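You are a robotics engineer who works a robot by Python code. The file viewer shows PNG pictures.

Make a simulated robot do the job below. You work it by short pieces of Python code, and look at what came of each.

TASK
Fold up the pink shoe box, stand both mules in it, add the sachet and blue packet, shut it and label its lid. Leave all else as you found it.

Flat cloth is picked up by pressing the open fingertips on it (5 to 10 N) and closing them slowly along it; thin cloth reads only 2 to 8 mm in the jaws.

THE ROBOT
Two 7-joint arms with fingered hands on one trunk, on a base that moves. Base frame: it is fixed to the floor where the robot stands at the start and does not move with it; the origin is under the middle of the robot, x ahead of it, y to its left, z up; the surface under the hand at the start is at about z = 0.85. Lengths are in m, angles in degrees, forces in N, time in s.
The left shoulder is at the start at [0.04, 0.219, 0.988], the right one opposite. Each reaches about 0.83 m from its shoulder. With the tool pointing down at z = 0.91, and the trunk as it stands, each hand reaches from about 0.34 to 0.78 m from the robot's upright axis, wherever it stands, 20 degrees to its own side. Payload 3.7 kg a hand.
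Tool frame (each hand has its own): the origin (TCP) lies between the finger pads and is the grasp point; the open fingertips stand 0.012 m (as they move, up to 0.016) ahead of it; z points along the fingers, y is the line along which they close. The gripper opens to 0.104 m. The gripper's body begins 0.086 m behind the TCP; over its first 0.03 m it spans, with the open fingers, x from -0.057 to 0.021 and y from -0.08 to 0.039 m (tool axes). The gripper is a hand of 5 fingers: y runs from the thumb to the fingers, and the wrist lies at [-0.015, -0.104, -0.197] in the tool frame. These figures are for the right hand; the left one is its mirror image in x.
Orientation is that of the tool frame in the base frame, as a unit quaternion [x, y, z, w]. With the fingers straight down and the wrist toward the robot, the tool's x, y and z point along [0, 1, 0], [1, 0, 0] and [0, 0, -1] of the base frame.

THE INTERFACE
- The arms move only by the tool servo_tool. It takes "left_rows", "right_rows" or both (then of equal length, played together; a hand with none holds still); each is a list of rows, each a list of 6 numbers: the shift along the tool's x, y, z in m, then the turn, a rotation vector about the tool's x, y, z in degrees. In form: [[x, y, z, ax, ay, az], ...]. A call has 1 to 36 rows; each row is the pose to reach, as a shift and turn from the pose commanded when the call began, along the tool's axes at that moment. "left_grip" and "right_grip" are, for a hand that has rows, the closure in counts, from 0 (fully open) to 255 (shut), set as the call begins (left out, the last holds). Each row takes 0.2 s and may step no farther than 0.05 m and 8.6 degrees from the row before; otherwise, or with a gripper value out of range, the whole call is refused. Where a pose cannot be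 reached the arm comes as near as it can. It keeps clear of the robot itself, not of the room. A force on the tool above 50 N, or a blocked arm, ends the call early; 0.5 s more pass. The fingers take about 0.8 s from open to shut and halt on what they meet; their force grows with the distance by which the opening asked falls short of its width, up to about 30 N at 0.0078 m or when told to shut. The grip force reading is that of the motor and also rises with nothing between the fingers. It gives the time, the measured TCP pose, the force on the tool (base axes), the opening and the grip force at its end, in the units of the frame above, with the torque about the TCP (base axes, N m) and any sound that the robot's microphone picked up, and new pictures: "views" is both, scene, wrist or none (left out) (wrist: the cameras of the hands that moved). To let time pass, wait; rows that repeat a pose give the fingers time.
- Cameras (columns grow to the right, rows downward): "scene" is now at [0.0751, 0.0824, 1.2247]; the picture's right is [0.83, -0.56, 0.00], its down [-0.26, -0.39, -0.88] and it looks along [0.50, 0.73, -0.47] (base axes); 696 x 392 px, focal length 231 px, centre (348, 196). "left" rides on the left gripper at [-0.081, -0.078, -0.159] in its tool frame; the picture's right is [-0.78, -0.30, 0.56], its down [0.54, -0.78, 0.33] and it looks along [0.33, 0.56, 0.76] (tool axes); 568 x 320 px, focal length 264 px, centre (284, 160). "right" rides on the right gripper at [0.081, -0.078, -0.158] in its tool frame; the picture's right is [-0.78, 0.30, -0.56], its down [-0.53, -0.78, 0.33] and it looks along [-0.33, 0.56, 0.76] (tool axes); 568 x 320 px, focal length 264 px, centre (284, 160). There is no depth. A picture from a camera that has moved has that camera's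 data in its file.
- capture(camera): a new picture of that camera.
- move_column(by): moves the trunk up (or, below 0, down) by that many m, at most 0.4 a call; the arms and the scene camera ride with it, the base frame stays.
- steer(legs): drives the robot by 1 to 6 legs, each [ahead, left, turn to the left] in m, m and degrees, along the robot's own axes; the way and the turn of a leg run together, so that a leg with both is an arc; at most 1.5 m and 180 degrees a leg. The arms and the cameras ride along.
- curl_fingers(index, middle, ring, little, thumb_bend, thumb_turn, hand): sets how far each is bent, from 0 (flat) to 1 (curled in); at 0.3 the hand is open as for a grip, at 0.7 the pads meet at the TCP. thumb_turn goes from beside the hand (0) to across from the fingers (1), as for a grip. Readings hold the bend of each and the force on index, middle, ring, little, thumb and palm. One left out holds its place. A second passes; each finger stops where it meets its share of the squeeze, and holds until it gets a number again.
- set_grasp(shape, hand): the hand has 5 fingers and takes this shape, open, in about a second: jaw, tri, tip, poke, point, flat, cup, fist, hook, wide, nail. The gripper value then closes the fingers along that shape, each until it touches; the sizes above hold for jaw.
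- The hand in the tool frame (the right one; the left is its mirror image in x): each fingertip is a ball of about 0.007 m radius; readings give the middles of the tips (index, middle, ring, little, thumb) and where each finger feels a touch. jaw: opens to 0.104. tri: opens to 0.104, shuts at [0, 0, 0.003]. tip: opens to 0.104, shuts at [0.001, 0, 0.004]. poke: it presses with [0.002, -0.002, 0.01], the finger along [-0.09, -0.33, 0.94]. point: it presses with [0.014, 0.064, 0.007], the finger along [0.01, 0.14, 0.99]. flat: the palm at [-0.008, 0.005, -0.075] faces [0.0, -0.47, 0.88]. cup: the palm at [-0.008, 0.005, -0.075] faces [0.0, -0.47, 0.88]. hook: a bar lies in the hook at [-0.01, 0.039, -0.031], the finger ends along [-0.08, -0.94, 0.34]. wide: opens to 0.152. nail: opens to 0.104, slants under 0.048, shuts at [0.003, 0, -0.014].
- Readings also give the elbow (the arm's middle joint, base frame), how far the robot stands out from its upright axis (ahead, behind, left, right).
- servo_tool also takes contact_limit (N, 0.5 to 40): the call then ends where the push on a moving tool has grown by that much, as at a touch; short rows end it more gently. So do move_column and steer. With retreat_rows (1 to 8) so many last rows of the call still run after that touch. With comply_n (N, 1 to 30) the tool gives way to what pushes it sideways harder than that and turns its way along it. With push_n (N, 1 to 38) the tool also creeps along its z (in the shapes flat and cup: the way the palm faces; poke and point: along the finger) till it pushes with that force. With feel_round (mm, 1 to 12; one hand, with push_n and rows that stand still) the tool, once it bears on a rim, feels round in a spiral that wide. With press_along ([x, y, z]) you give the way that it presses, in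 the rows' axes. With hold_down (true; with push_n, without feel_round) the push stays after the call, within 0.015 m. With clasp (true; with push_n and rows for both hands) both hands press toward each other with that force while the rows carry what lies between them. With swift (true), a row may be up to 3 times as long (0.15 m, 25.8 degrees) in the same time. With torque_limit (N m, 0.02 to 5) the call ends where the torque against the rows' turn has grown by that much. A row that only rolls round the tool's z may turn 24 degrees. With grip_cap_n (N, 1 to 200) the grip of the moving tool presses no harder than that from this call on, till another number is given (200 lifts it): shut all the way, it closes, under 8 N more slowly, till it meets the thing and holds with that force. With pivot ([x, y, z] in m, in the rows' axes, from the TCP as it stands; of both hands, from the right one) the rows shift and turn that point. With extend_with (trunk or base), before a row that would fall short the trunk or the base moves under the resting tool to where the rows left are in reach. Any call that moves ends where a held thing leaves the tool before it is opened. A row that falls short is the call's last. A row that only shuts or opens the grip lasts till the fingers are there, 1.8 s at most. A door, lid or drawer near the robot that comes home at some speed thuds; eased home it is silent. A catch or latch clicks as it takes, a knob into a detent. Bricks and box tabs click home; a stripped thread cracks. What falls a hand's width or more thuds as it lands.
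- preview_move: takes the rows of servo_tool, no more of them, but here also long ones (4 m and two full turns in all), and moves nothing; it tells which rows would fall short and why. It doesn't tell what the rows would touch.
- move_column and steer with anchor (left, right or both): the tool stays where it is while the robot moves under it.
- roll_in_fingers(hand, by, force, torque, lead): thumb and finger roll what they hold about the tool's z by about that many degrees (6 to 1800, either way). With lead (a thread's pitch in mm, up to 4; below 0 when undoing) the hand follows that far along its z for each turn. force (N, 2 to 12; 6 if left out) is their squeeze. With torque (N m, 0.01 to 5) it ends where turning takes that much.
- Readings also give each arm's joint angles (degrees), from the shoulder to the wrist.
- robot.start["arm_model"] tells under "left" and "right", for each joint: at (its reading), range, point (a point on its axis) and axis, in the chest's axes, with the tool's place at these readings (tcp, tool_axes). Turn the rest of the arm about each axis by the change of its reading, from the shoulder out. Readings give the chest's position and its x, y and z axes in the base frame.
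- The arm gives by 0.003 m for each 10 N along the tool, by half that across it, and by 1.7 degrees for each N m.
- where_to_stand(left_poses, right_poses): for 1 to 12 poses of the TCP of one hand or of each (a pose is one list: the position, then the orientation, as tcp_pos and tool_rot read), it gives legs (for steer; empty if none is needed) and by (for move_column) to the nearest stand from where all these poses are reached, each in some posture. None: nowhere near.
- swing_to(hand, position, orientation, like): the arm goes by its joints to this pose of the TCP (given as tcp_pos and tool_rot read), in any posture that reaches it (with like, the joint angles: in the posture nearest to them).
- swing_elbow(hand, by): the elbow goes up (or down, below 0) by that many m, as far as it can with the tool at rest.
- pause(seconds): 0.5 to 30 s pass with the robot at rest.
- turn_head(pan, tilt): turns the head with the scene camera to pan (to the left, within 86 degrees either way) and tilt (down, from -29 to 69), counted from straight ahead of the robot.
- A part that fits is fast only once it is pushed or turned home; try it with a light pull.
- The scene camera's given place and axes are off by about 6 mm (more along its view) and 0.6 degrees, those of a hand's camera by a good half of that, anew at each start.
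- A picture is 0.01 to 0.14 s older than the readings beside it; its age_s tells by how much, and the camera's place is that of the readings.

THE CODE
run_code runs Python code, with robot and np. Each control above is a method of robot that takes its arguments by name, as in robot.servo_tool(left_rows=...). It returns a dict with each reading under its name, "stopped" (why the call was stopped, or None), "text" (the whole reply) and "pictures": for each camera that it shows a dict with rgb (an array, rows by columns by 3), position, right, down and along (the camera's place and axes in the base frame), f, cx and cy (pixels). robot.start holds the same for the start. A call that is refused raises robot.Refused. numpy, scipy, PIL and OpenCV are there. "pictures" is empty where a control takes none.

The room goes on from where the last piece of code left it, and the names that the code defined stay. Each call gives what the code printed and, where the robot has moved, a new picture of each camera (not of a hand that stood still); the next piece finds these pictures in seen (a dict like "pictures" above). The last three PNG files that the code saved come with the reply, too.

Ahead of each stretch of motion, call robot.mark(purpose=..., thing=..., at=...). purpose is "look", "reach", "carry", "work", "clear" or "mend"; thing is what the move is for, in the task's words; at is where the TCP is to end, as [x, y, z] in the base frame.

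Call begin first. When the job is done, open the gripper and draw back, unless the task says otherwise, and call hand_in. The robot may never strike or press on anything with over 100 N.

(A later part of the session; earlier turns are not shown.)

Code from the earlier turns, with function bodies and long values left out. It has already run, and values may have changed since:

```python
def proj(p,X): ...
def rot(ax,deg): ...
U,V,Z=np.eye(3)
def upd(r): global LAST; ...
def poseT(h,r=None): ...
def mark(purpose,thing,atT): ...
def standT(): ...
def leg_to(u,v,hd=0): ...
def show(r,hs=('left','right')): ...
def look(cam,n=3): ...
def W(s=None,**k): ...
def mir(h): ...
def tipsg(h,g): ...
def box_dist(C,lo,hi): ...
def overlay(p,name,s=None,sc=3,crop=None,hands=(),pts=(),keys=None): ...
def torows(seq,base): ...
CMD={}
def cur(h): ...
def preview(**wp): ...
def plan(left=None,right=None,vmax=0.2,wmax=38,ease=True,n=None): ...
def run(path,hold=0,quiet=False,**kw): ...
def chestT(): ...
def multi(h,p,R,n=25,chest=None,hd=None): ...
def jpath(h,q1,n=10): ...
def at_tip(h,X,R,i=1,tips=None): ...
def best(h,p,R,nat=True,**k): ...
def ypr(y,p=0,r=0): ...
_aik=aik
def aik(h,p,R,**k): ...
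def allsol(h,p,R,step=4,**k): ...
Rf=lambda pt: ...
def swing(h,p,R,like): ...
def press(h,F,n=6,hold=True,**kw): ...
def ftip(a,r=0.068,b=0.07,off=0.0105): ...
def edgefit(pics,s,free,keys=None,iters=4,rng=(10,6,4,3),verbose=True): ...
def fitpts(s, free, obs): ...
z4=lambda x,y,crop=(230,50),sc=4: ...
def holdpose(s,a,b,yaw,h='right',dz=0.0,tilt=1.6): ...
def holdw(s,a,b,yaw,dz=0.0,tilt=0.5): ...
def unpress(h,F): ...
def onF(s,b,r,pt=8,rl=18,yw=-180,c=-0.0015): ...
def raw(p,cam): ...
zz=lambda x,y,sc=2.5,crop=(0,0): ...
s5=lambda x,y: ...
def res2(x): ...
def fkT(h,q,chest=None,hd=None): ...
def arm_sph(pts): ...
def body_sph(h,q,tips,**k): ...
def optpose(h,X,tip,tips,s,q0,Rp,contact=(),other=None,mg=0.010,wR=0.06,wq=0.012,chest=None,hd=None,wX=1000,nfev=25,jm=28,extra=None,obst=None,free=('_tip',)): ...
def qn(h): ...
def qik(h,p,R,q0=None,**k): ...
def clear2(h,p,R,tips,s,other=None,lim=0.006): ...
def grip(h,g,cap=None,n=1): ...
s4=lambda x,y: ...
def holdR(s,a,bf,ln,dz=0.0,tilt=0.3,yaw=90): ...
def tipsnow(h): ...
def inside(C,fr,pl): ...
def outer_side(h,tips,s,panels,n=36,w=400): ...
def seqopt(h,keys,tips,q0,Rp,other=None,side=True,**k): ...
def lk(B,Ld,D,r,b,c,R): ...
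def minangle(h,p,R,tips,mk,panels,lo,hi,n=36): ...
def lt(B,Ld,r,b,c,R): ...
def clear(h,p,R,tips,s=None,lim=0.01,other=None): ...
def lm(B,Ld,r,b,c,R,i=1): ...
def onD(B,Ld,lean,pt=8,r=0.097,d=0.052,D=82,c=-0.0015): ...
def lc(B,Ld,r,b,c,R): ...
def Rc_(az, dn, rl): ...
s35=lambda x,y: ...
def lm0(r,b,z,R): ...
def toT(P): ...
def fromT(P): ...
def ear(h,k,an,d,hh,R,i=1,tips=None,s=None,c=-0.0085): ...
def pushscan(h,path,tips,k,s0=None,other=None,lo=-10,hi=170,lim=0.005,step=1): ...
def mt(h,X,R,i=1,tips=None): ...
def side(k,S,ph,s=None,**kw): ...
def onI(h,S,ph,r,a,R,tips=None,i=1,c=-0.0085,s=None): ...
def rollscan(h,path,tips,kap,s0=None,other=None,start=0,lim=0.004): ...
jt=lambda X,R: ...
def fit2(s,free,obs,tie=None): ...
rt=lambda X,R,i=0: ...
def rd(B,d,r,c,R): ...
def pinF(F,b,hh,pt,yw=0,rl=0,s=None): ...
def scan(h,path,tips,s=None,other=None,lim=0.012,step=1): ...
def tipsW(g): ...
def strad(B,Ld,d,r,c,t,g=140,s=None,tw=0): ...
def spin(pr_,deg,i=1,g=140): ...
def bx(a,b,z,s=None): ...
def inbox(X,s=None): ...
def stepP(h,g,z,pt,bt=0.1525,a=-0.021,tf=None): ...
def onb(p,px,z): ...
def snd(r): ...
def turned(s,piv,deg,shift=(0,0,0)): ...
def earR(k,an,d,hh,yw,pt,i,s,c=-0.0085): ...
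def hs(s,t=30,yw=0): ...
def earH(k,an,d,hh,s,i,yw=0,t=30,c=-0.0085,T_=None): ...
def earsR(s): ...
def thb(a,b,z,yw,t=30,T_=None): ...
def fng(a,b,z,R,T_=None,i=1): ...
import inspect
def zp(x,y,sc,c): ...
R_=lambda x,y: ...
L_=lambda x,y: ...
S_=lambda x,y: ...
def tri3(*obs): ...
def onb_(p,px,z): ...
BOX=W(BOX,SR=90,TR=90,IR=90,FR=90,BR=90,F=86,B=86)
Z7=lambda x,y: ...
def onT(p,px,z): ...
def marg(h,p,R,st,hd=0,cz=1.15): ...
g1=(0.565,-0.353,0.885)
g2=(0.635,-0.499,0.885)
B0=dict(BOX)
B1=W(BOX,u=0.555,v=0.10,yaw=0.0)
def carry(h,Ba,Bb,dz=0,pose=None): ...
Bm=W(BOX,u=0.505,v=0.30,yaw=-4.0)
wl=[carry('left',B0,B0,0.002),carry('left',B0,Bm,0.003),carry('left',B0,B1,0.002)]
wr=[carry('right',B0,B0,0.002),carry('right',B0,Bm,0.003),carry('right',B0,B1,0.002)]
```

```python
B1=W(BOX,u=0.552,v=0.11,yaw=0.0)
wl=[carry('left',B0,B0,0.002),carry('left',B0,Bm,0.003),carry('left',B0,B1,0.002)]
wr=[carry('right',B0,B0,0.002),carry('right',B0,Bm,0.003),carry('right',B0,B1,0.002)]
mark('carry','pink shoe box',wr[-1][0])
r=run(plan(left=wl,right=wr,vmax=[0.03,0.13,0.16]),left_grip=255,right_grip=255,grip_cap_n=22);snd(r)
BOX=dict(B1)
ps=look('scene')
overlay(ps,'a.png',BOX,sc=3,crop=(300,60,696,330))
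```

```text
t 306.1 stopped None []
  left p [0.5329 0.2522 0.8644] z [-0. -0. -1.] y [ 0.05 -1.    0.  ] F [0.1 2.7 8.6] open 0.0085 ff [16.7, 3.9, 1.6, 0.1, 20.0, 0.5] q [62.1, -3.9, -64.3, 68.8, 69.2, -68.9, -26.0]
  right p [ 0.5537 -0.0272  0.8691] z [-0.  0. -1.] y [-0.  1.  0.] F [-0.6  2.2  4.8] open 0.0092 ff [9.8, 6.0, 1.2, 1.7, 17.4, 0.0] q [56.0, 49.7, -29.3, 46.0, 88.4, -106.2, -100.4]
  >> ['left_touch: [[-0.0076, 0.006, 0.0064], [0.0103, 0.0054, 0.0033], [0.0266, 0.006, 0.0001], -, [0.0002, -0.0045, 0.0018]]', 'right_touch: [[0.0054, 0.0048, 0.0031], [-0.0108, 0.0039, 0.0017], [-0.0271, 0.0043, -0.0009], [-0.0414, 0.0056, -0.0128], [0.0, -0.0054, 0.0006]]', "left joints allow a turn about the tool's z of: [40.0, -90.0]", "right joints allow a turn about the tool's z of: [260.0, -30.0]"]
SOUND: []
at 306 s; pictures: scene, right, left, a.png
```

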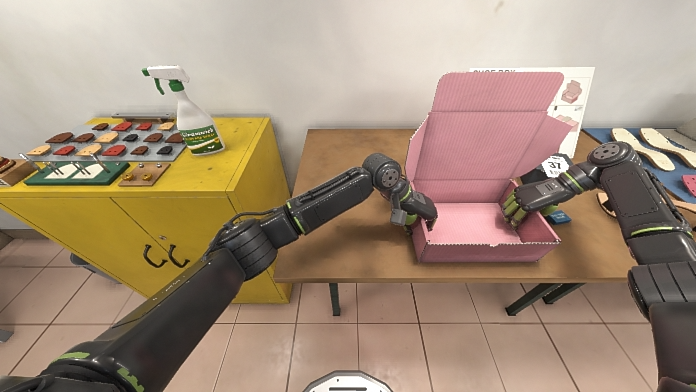

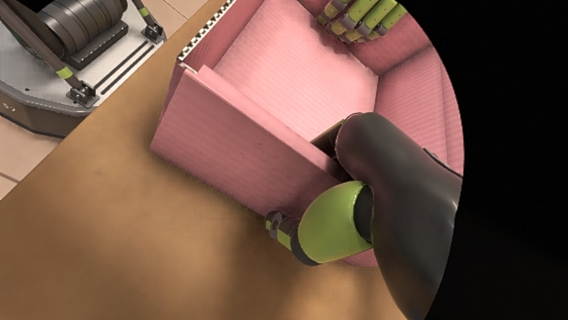

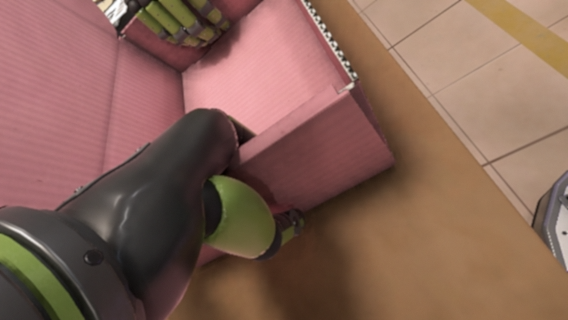

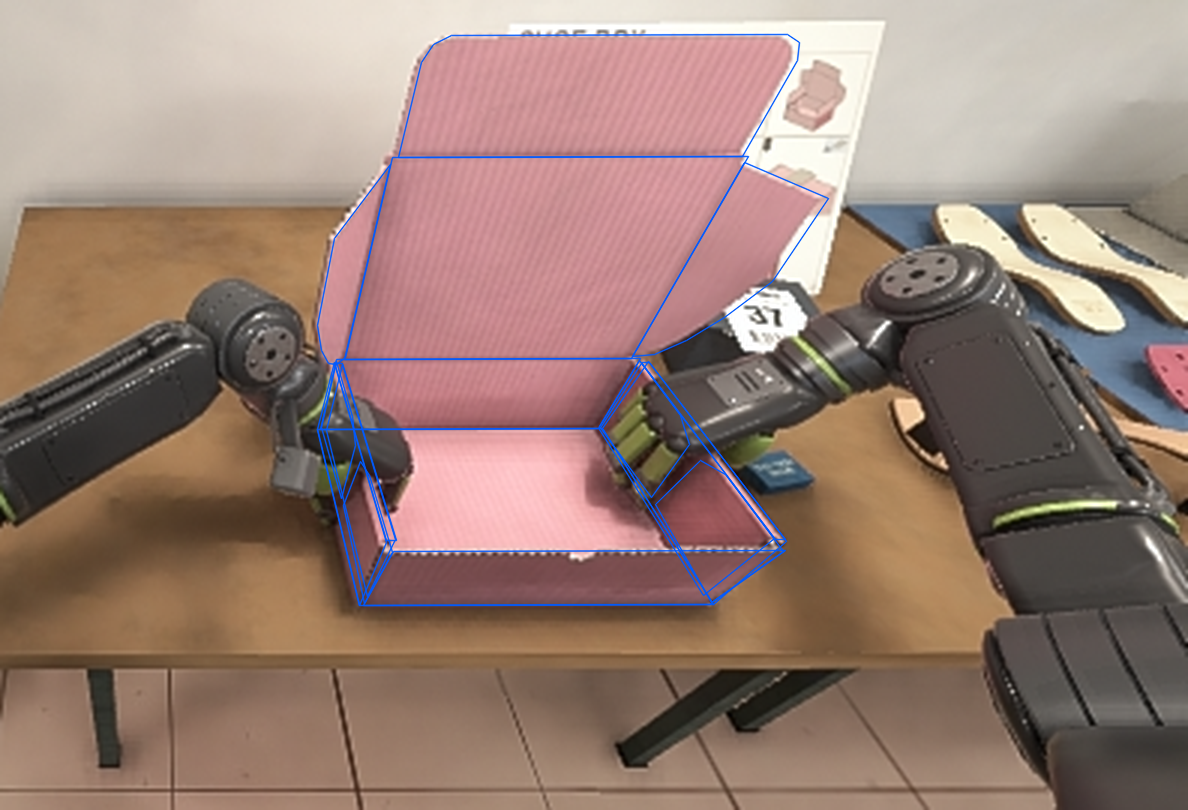

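```python
su,sv=standT()[0]
pL,RL=cur('left');pR,RR=cur('right')
wl=[(pL+[0,0,0.012],RL),(pL+[-0.005,0,0.06],RL),(pL+[-0.02,0.02,0.115],RL),(np.array([su+0.37,sv+0.17,1.01]),ypr(-90))]
wr=[(pR+[0,0,0.012],RR),(pR+[-0.005,0,0.06],RR),(pR+[-0.02,0.01,0.11],RR),(np.array([su+0.38,sv-0.30,1.02]),ypr(50))]
preview(left=wl,right=wr)
P=plan(left=wl,right=wr,vmax=[0.04,0.15,0.2,0.28])
scan('left',P,tipsg('left',150),lim=0.015);scan('right',P,tipsW(185),lim=0.015)
```

```text
every row is in reach
left fingertips at the last pose, as now bent (base frame): [[0.145, 0.72, 1.004], [0.16, 0.725, 1.004], [0.176, 0.731, 1.007], [0.19, 0.737, 1.02], [0.144, 0.74, 1.005]]
right fingertips at the last pose, as now bent (base frame): [[0.348, 0.318, 1.014], [0.365, 0.314, 1.015], [0.381, 0.311, 1.018], [0.395, 0.306, 1.029], [0.349, 0.298, 1.016]]
0 [0.532 0.251 0.866] {'idx_tip>base': 2, 'mid_tip>base': 2, 'ring_tip>base': 6, 'idx>FL': 7, 'mid>FL': 10, 'thumb>FL': 9, 'palm>FL': 4, 'ring>BL': 11, 'lit>BL': 7, 'palm>BL': 4, 'idx>SL': 10, 'mid>SL': 9, 'ring>SL': 7, 'lit>SL': 6, 'thumb>SL': 3, 'palm>SL': 1, 'idx>TL': 3, 'mid>TL': 2, 'ring>TL': 1, 'lit>TL': 1, 'thumb>TL': 3, 'palm>TL': -4, 'idx>IL': 3, 'mid>IL': 2, 'mid_tip>IL': 14, 'ring>IL': 1, 'ring_tip>IL': 14, 'lit>IL': 1, 'lit_tip>IL': 13, 'thumb>IL': 9, 'palm>IL': -4, 'idx_tip>table': 6, 'mid_tip>table': 6, 'ring_tip>table': 10, 'thumb_tip>table': 7} (array([ 61.,  -3., -64.,  70.,  68., -69., -26.]), 19)
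1 [0.532 0.251 0.87 ] {'idx_tip>base': 6, 'mid_tip>base': 6, 'ring_tip>base': 10, 'idx>FL': 9, 'mid>FL': 13, 'thumb>FL': 11, 'palm>FL': 7, 'ring>BL': 14, 'lit>BL': 10, 'palm>BL': 7, 'idx>SL': 10, 'mid>SL': 9, 'ring>SL': 9, 'lit>SL': 8, 'thumb>SL': 5, 'palm>SL': 4, 'idx>TL': 4, 'mid>TL': 3, 'ring>TL': 3, 'lit>TL': 4, 'thumb>TL': 5, 'palm>TL': -1, 'idx>IL': 4, 'mid>IL': 3, 'mid_tip>IL': 14, 'ring>IL': 3, 'ring_tip>IL': 14, 'lit>IL': 4, 'lit_tip>IL': 13, 'thumb>IL': 11, 'palm>IL': -1, 'idx_tip>table': 10, 'mid_tip>table': 10, 'ring_tip>table': 14, 'thumb_tip>table': 11} (array([ 62.,  -3., -64.,  70.,  68., -69., -25.]), 19)
2 [0.532 0.251 0.877] {'idx_tip>base': 13, 'mid_tip>base': 12, 'idx>FL': 12, 'thumb>FL': 15, 'palm>FL': 12, 'palm>BL': 13, 'idx>SL': 13, 'mid>SL': 12, 'ring>SL': 12, 'lit>SL': 13, 'thumb>SL': 9, 'palm>SL': 9, 'idx>TL': 7, 'mid>TL': 6, 'ring>TL': 7, 'lit>TL': 9, 'thumb>TL': 9, 'palm>TL': 5, 'idx>IL': 7, 'mid>IL': 6, 'mid_tip>IL': 14, 'ring>IL': 7, 'ring_tip>IL': 14, 'lit>IL': 9, 'lit_tip>IL': 13, 'thumb>IL': 14, 'palm>IL': 5} (array([ 62.,  -3., -63.,  71.,  68., -70., -25.]), 19)
3 [0.532 0.251 0.888] {'mid>TL': 15, 'mid>IL': 15, 'mid_tip>IL': 14, 'ring_tip>IL': 14, 'lit_tip>IL': 13} (array([ 63.,  -3., -63.,  72.,  69., -71., -24.]), 19)
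4 [0.53  0.251 0.906] {'mid_tip>IL': 14, 'ring_tip>IL': 14, 'lit_tip>IL': 13} (array([ 65.,  -3., -63.,  73.,  70., -72., -22.]), 19)
5 [0.527 0.251 0.926] {'lit_tip>TL': 13, 'mid_tip>IL': 14, 'ring_tip>IL': 14, 'lit_tip>IL': 13} (array([ 67.,  -3., -62.,  74.,  71., -74., -21.]), 19)
6 [0.523 0.255 0.949] {'idx_tip>TL': 12, 'mid_tip>TL': 11, 'ring_tip>TL': 12, 'idx_tip>IL': 12, 'mid_tip>IL': 11, 'ring_tip>IL': 12} (array([ 69.,  -2., -61.,  76.,  72., -76., -18.]), 20)
7 [0.517 0.264 0.972] {} (array([ 72.,  -1., -61.,  79.,  74., -78., -16.]), 22)
8 [0.51  0.275 0.982] {} (array([ 73.,   1., -61.,  83.,  76., -78., -14.]), 24)
9 [0.504 0.289 0.988] {} (array([ 73.,   4., -61.,  86.,  78., -79., -13.]), 27)
10 [0.498 0.306 0.992] {} (array([ 73.,   7., -62.,  90.,  80., -79., -12.]), 30)
11 [0.492 0.328 0.996] {} (array([ 74.,  12., -62.,  94.,  82., -79., -11.]), 34)
12 [0.485 0.353 1.   ] {} (array([ 75.,  16., -62.,  99.,  85., -78., -11.]), 36)
13 [0.479 0.382 1.003] {} (array([ 75.,  22., -62., 103.,  88., -78., -12.]), 37)
14 [0.472 0.414 1.005] {} (array([ 75.,  28., -62., 107.,  92., -77., -13.]), 36)
15 [0.465 0.45  1.007] {} (array([ 76.,  35., -62., 111.,  96., -77., -16.]), 33)
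16 [0.458 0.49  1.009] {} (array([ 76.,  42., -61., 114., 100., -77., -20.]), 30)
17 [0.45  0.532 1.01 ] {} (array([ 75.,  50., -61., 116., 105., -77., -25.]), 27)
18 [0.443 0.578 1.01 ] {} (array([ 75.,  59., -60., 117., 110., -77., -32.]), 26)
19 [0.439 0.6   1.01 ] {} (array([ 74.,  63., -59., 117., 113., -78., -36.]), 26)
0 [ 0.553 -0.028  0.872] {'idx_tip>base': 8, 'mid_tip>base': 8, 'ring_tip>base': 12, 'ring>BR': 13, 'lit>BR': 14, 'palm>BR': 9, 'idx>SR': 14, 'mid>SR': 14, 'ring>SR': 14, 'lit>SR': 14, 'thumb>SR': 3, 'palm>SR': 7, 'idx>TR': 7, 'mid>TR': 7, 'ring>TR': 8, 'lit>TR': 9, 'thumb>TR': 3, 'palm>TR': 4, 'idx>IR': 7, 'mid>IR': 7, 'ring>IR': 8, 'lit>IR': 9, 'thumb>IR': 9, 'palm>IR': 4, 'idx_tip>table': 12, 'mid_tip>table': 11, 'thumb_tip>table': 13} (array([  56.,   52.,  -33.,   49.,   92., -104.,  -99.]), 11)
1 [ 0.553 -0.028  0.877] {'idx_tip>base': 12, 'mid_tip>base': 12, 'palm>BR': 13, 'thumb>SR': 6, 'palm>SR': 11, 'idx>TR': 9, 'mid>TR': 9, 'ring>TR': 10, 'lit>TR': 13, 'thumb>TR': 6, 'palm>TR': 7, 'idx>IR': 9, 'mid>IR': 9, 'ring>IR': 10, 'lit>IR': 13, 'thumb>IR': 11, 'palm>IR': 7} (array([  56.,   52.,  -33.,   49.,   92., -104.,  -99.]), 10)
2 [ 0.553 -0.028  0.883] {'thumb>SR': 11, 'idx>TR': 13, 'mid>TR': 13, 'thumb>TR': 11, 'palm>TR': 13, 'idx>IR': 13, 'mid>IR': 13, 'palm>IR': 13} (array([  57.,   52.,  -33.,   49.,   92., -105.,  -98.]), 10)
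3 [ 0.553 -0.028  0.894] {} (array([  58.,   52.,  -33.,   50.,   93., -106.,  -97.]), 9)
4 [ 0.551 -0.028  0.913] {} (array([  59.,   53.,  -33.,   52.,   94., -107.,  -95.]), 7)
5 [ 0.548 -0.028  0.932] {} (array([  61.,   54.,  -33.,   53.,   95., -109.,  -93.]), 6)
6 [ 0.544 -0.026  0.953] {} (array([  62.,   55.,  -32.,   56.,   96., -111.,  -90.]), 4)
7 [ 0.538 -0.022  0.973] {} (array([  62.,   56.,  -31.,   59.,   97., -112.,  -87.]), 2)
8 [ 0.531 -0.017  0.984] {} (array([  64.,   60.,  -36.,   63.,  102., -109.,  -83.]), 5)
9 [ 0.525 -0.01   0.99 ] {} (array([  64.,   64.,  -40.,   68.,  107., -105.,  -78.]), 10)
10 [ 0.518 -0.002  0.996] {} (array([ 65.,  68., -45.,  73., 111., -99., -73.]), 15)
11 [0.511 0.008 1.001] {} (array([ 68.,  72., -51.,  79., 115., -94., -68.]), 21)
12 [0.504 0.02  1.006] {} (array([ 74.,  76., -59.,  84., 118., -88., -63.]), 27)
13 [0.496 0.033 1.01 ] {} (array([ 67.,  77., -51.,  90., 116., -86., -57.]), 29)
14 [0.489 0.047 1.013] {} (array([ 58.,  78., -41.,  96., 114., -84., -49.]), 31)
15 [0.48  0.063 1.016] {} (array([ 49.,  78., -31., 102., 111., -82., -42.]), 32)
16 [0.472 0.081 1.018] {} (array([ 55.,  82., -39., 107., 111., -76., -35.]), 36)
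17 [0.463 0.1   1.019] {} (array([ 45.,  81., -27., 113., 108., -75., -27.]), 30)
18 [0.454 0.12  1.02 ] {} (array([ 39.,  80., -20., 119., 103., -75., -17.]), 25)
19 [0.449 0.13  1.02 ] {} (array([ 37.,  80., -18., 121., 101., -75., -13.]), 22)
at 306 s; pictures: scene
```

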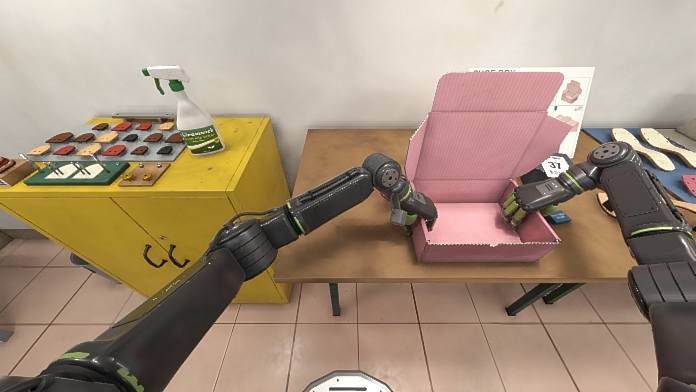

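```python
wl=[(pL+[0,0,0.008],RL),(pL+[-0.005,0,0.06],RL),(pL+[-0.02,0.02,0.115],RL),(np.array([su+0.37,sv+0.15,1.01]),ypr(-90))]
wr=[(pR+[0,0,0.008],RR),(pR+[-0.005,0,0.06],ypr(90,6)),(pR+[-0.02,0.01,0.11],ypr(86,12)),(np.array([su+0.39,sv-0.30,1.02]),ypr(50,8))]
mark('clear','pink shoe box',wl[-1][0])
r=run(plan(left=wl,right=wr,vmax=[0.025,0.15,0.2,0.24]),left_grip=95,right_grip=170,grip_cap_n=200);snd(r)
ps=look('scene')
overlay(ps,'a.png',BOX,sc=3,crop=(300,60,696,330))
print(leg_to(0.16,-0.40))
```

```text
[left off target by 0.0042 m, 0.9 deg]
t 312.8 stopped None []
  left p [0.4398 0.5825 1.0065] z [-0.01  0.01 -1.  ] y [ 0.01 -1.   -0.01] F [ 0.1  0.2 -0.7] open 0.0643 ff [0.0, 0.1, 0.0, 0.1, 0.0, 0.1] q [65.6, 54.7, -48.3, 117.2, 106.3, -83.8, -29.1]
  right p [0.4589 0.1305 1.0164] z [ 0.08  0.11 -0.99] y [0.64 0.76 0.14] F [-0.5  0.1 -0.4] open 0.0504 ff [0.0, 0.0, 0.0, 0.0, 0.0, 0.0] q [35.3, 90.1, -25.7, 120.2, 111.8, -56.5, -23.5]
  >> ["left joints allow a turn about the tool's z of: [160.0, -210.0]", "right joints allow a turn about the tool's z of: [160.0, -170.0]"]
SOUND: []
[0.09208935832279193, -0.8299238641744314, 0.1999999999999993]
at 313 s; pictures: scene, right, left, a.png
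```

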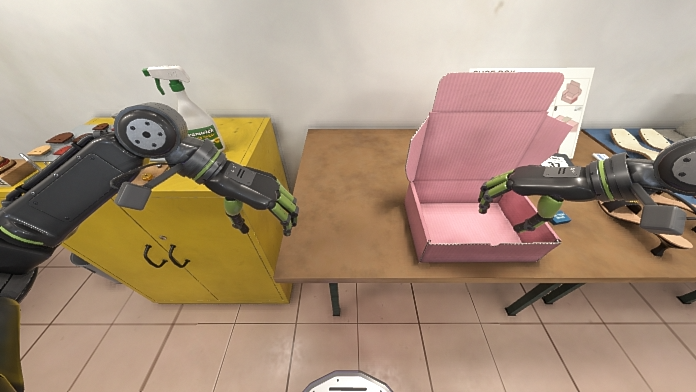

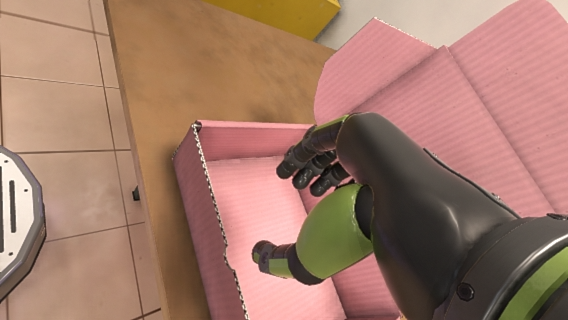

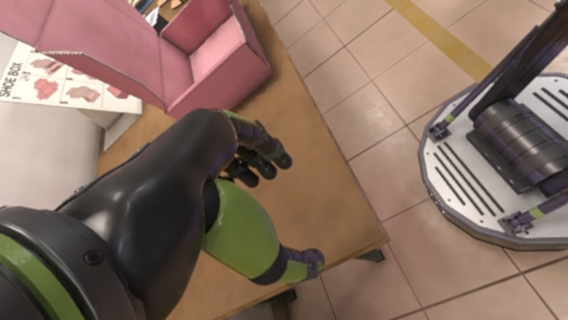

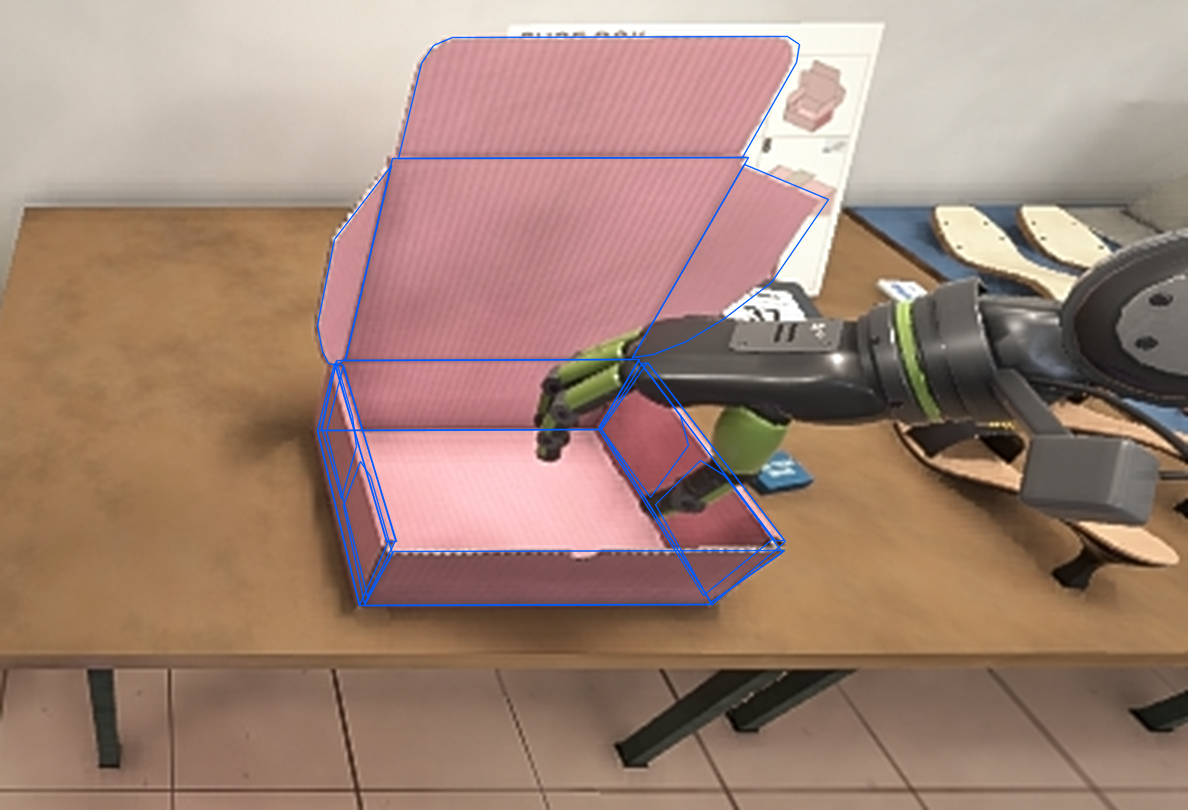

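```python
pl=look('left')
X=fromT(np.array([0.55,-0.72,0.92]));c=[]
for k,v in list(globals().items()):
    if isinstance(v,dict) and 'rgb' in v and k!='q':
        d=(X-np.array(v['position']))@np.array(v['along']);px=proj(v,X);H_,W_=np.asarray(v['rgb']).shape[:2]
        if d>0 and 0<px[0]<W_ and 0<px[1]<H_: print(k,px.round(),round(d,2),toT(np.array(v['position'])).round(2));c.append(k)
for i,k in enumerate(c[:3]): overlay(globals()[k],'abc'[i]+'.png',None,sc=2,pts=[(0.55,-0.72,0.92),(0.55,-0.72,1.0)])
```

```text
at 313 s; pictures: none, as the robot has not moved
```

```python
mark('look','mules',poseT('left')[0])
r=upd(robot.turn_head(pan=-30,tilt=42))
S20=look('scene',6);overlay(S20,'a.png',None,sc=2,pts=[(0.55,-0.72,0.86),(0.55,-0.72,1.0),(0.25,-0.9,1.15)])
```

```text
at 314 s; pictures: scene, a.png
```

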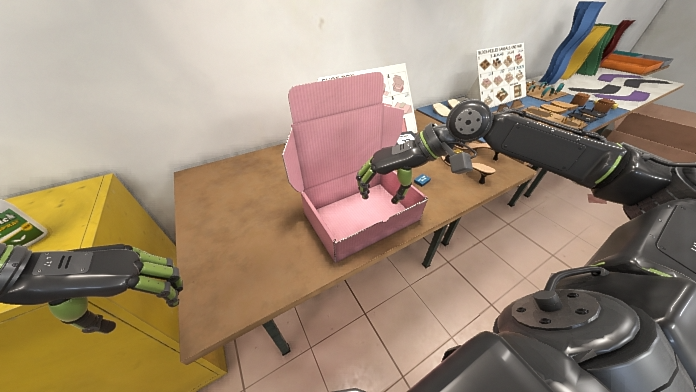

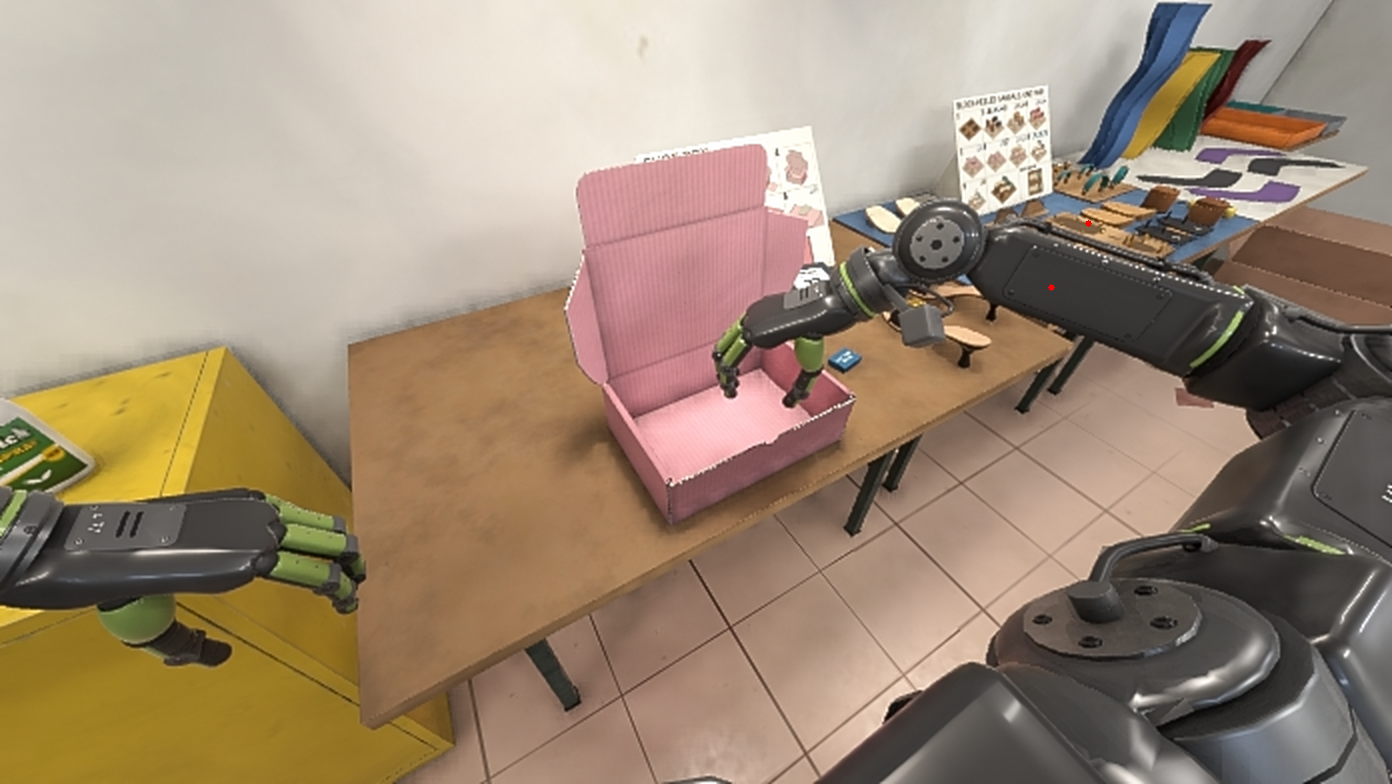

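```python
print([onT(S20,(607,140),z).round(2) for z in (0.0,0.3,0.6)])
su,sv=standT()[0]
mark('reach','mules',poseT('left')[0]+[0.16-su,-0.40-sv,0])
r=upd(robot.steer(legs=[leg_to(0.16,-0.40)]));CMD.clear();show(r);print(standT())
r=upd(robot.turn_head(pan=6,tilt=48))
S21=look('scene',8);overlay(S21,'a.png',BOX,sc=2.5)
```

```text
[array([ 0.76, -3.5 ,  0.  ]), array([ 0.63, -2.65,  0.3 ]), array([ 0.5, -1.8,  0.6])]
t 319.4 stopped None []
  left p [ 0.5321 -0.2465  1.0076] z [-0.01  0.01 -1.  ] y [ 0.02 -1.   -0.01] F [ 0.4  0.  -0.1] open 0.0643 ff [0.0, 0.0, 0.0, 0.0, 0.0, 0.0] q [65.6, 54.7, -48.3, 117.3, 106.3, -83.8, -29.1]
  right p [ 0.5571 -0.6955  1.0162] z [ 0.08  0.11 -0.99] y [0.63 0.77 0.14] F [-0.2  0.2 -0.1] open 0.0504 ff [0.0, 0.0, 0.1, 0.0, 0.1, 0.0] q [35.3, 90.0, -25.7, 120.2, 111.8, -56.5, -23.5]
(array([ 0.163 , -0.4046]), 0.6999999999999993)
at 321 s; pictures: scene, right, left, a.png
```

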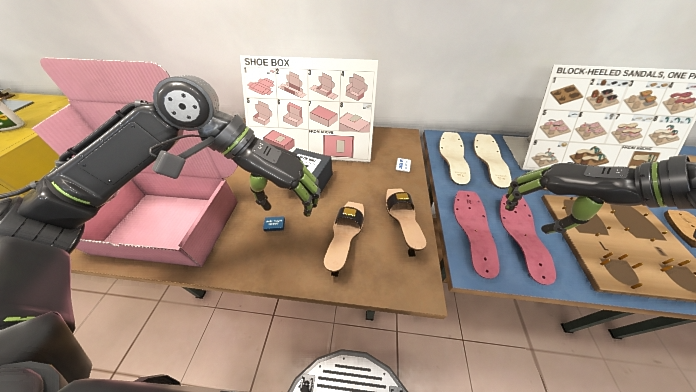

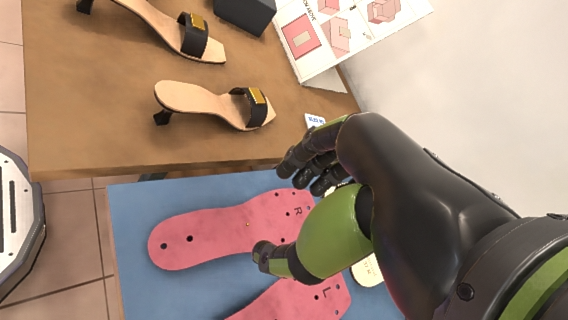

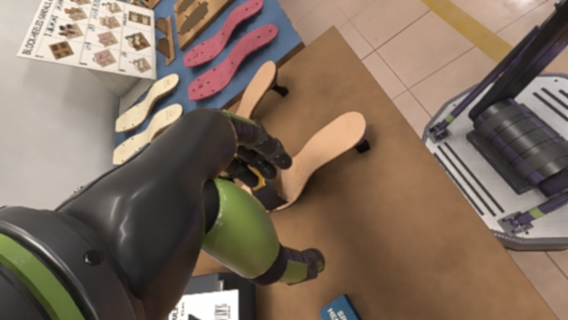

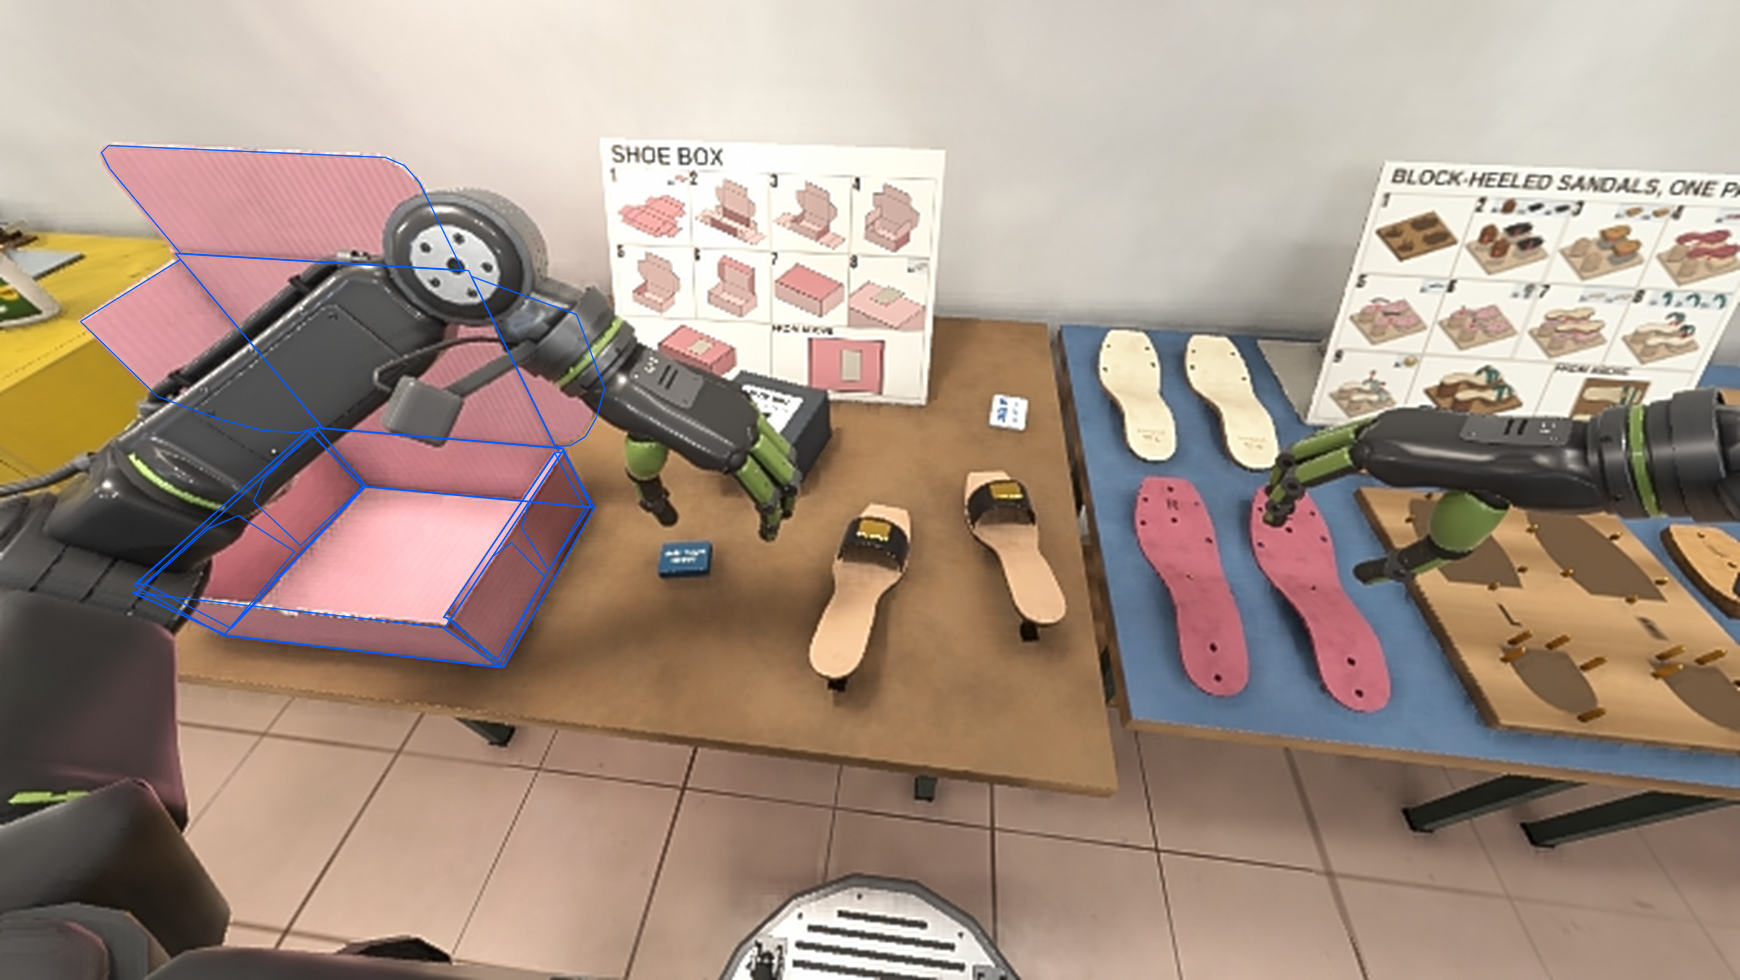

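```python
R21=look('right',8);L21=look('left',8)
overlay(S21,'a.png',None,sc=9,crop=(310,175,440,290))
overlay(R21,'b.png',None,sc=6,crop=(65,0,335,140))
overlay(L21,'c.png',None,sc=7,crop=(220,50,390,220))
```

```text
at 321 s; pictures: a.png, b.png, c.png
```

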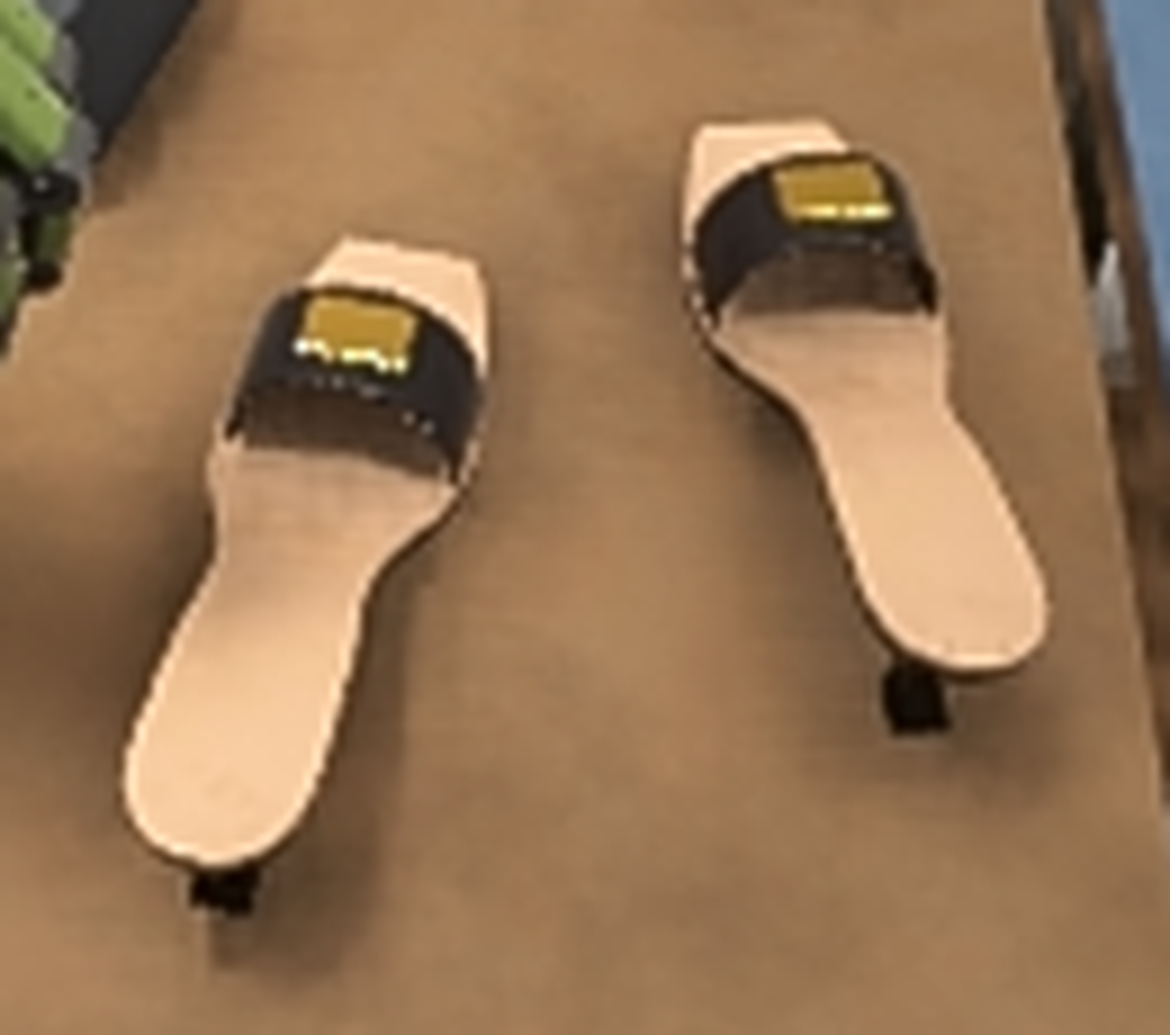

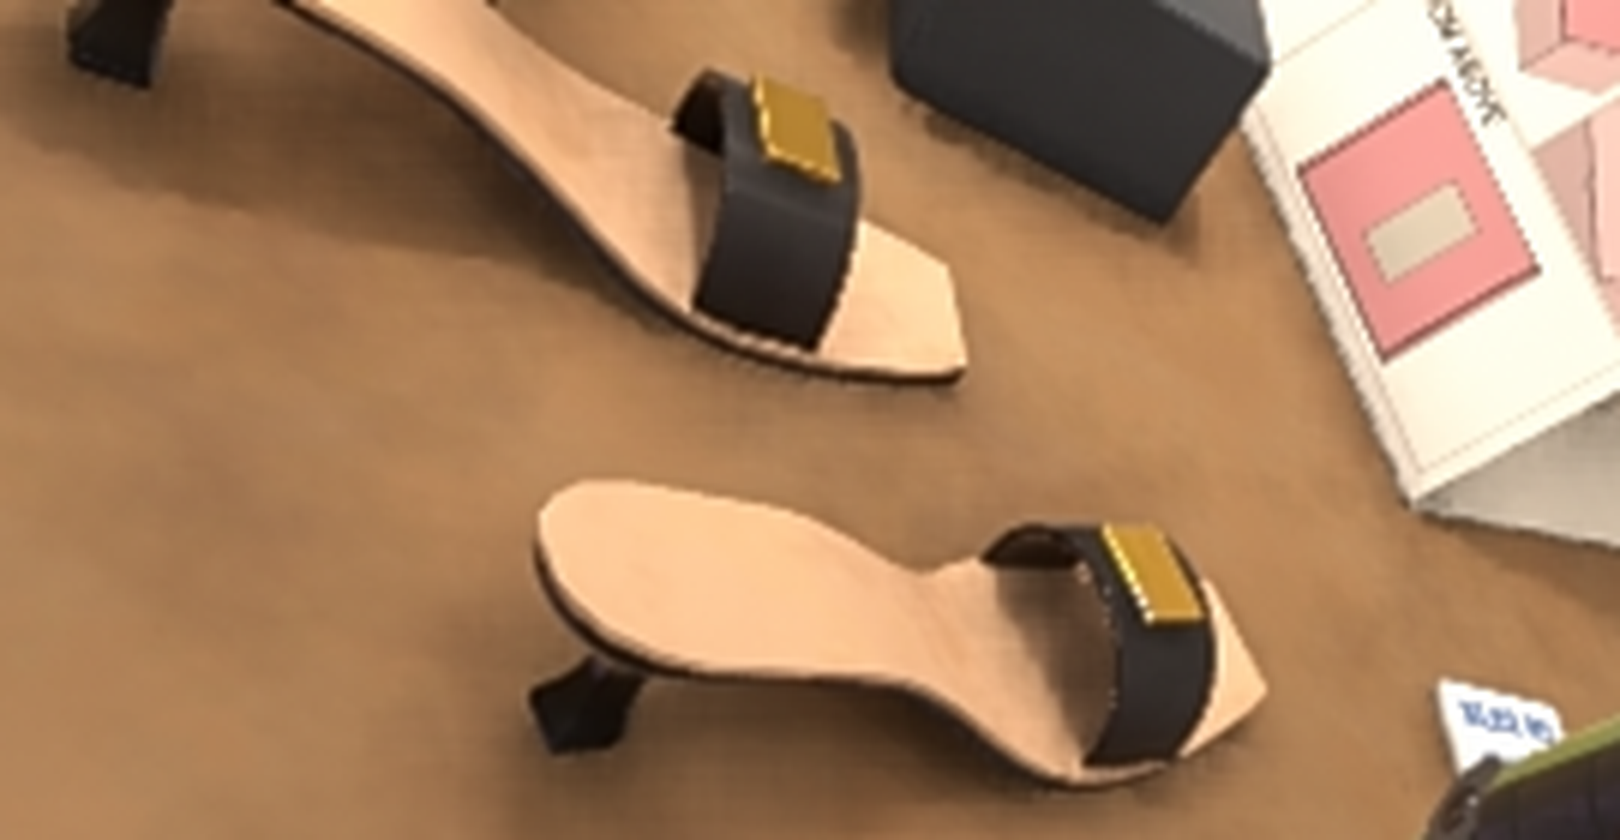

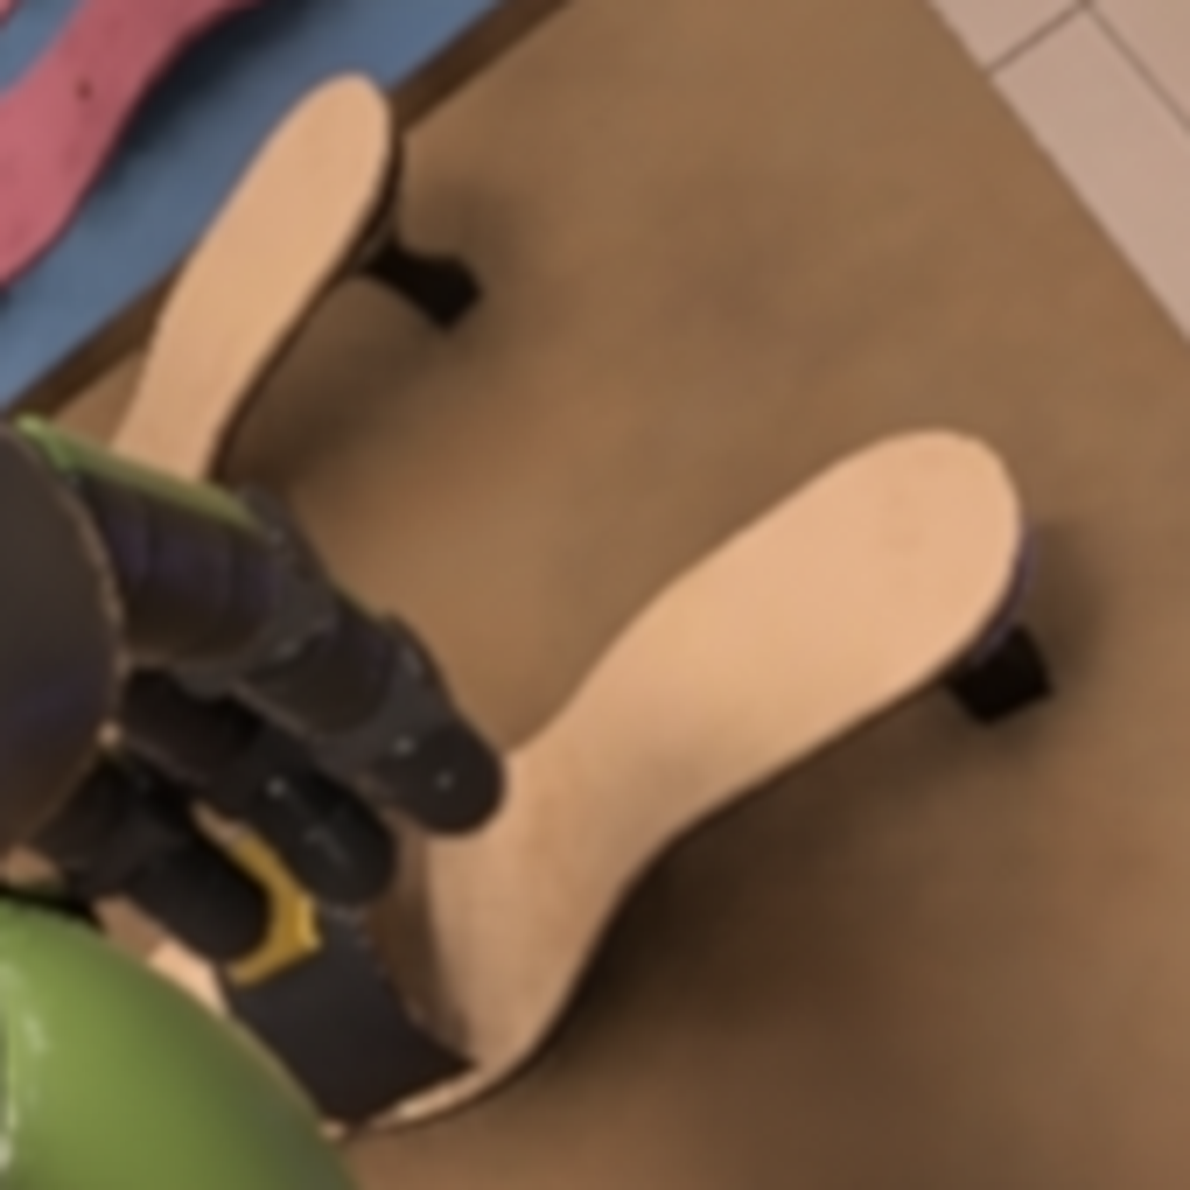

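```python
A_=lambda x,y:(S21,zp(x,y,9,(310,175)));B_=lambda x,y:(R21,zp(x,y,6,(65,0)));C_=lambda x,y:(L21,zp(x,y,7,(220,50)))
obs=dict(
 m1toeL=[A_(345,238),B_(945,265)],m1toeR=[A_(475,260),B_(967,365)],
 m1bkRL=[A_(297,350),B_(752,80),C_(240,982)],m1bkRR=[A_(405,368),B_(768,160),C_(318,938)],m1bkFL=[A_(312,297),B_(822,98)],m1bkFR=[A_(417,312),B_(840,182)],
 m1strapRL=[A_(224,440),B_(670,132),C_(478,1065)],m1strapRR=[A_(455,488),B_(692,308)],
 m1back=[A_(205,863),C_(1000,465)],m1heelBL=[A_(190,908),C_(1055,690)],m1heelBR=[A_(250,918),B_(70,62)],
 m2toeL=[A_(698,125),B_(1207,578)],m2toeR=[A_(828,120),B_(1268,688)],m2bkRL=[A_(790,215),B_(1103,527)],m2bkRR=[A_(890,213),B_(1150,622)],
 m2strapRL=[A_(712,325),B_(982,560)],m2strapRR=[A_(935,312),B_(1082,765)],m2back=[A_(990,670),B_(540,520),C_(372,80)],
 m2heelBL=[A_(890,735),B_(528,700),C_(483,292)],m2heelBR=[A_(950,730),B_(550,752)])
KP={}
for n,o in obs.items():
    X,e=tri3(*o);KP[n]=X;print(n,X.round(4),e)
```

```text
m1toeL [ 0.6832 -0.3464  0.8611] [array([ 0. , -0.1]), array([-0.2,  0.1])]
m1toeR [ 0.6787 -0.3875  0.8613] [array([ 0. , -0.1]), array([-0.2,  0.1])]
m1bkRL [ 0.6153 -0.3406  0.8992] [array([-0.2, -2. ]), array([2.9, 0.1]), array([ 6.5, -2. ])]
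m1bkRR [ 0.6166 -0.3611  0.8844] [array([-4. , -0.1]), array([0.6, 3.8]), array([-2.4, -4.7])]
m1bkFL [ 0.6279 -0.3437  0.9009] [array([ 0. , -0.3]), array([-0.5,  0.2])]
m1bkFR [ 0.6264 -0.3735  0.8998] [array([ 0. , -0.2]), array([-0.3,  0.1])]
m1strapRL [ 0.6033 -0.3214  0.8604] [array([0.3, 0.2]), array([-0.9, -0.3]), array([-1. ,  0.7])]
m1strapRR [ 0.5964 -0.388   0.8597] [array([ 0. , -0.3]), array([-0.6,  0.2])]
m1back [ 0.456  -0.3418  0.9118] [array([ 0., -0.]), array([0.1, 0. ])]
m1heelBL [ 0.4693 -0.3327  0.8528] [array([ 0.1, -0.1]), array([0.3, 0. ])]
m1heelBR [ 0.4688 -0.3477  0.853 ] [array([-0. , -0.3]), array([-0.6,  0.1])]
m2toeL [ 0.7443 -0.4559  0.8608] [array([0., 0.]), array([0., 0.])]
m2toeR [ 0.75   -0.498   0.8627] [array([ 0. , -0.1]), array([-0.2,  0.1])]
m2bkRL [ 0.6741 -0.478   0.8999] [array([ 0. , -0.1]), array([-0.1,  0.1])]
m2bkRR [ 0.6791 -0.5071  0.899 ] [array([ 0. , -0.1]), array([-0.2,  0.1])]
m2strapRL [ 0.6625 -0.4605  0.8601] [array([ 0. , -0.1]), array([-0.2,  0.1])]
m2strapRR [ 0.6736 -0.5275  0.8611] [array([0. , 0.1]), array([ 0.2, -0. ])]
m2back [ 0.5233 -0.5162  0.9166] [array([-1. , -0.8]), array([-1.2,  1.6]), array([-0.4, -0.9])]
m2heelBL [ 0.5378 -0.5093  0.8505] [array([ 0.3, -0.2]), array([-0.5, -0.2]), array([0. , 0.4])]
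m2heelBR [ 0.5401 -0.524   0.8519] [array([-0. , -0.1]), array([-0.2,  0.1])]
at 321 s; pictures: none, as the robot has not moved
```

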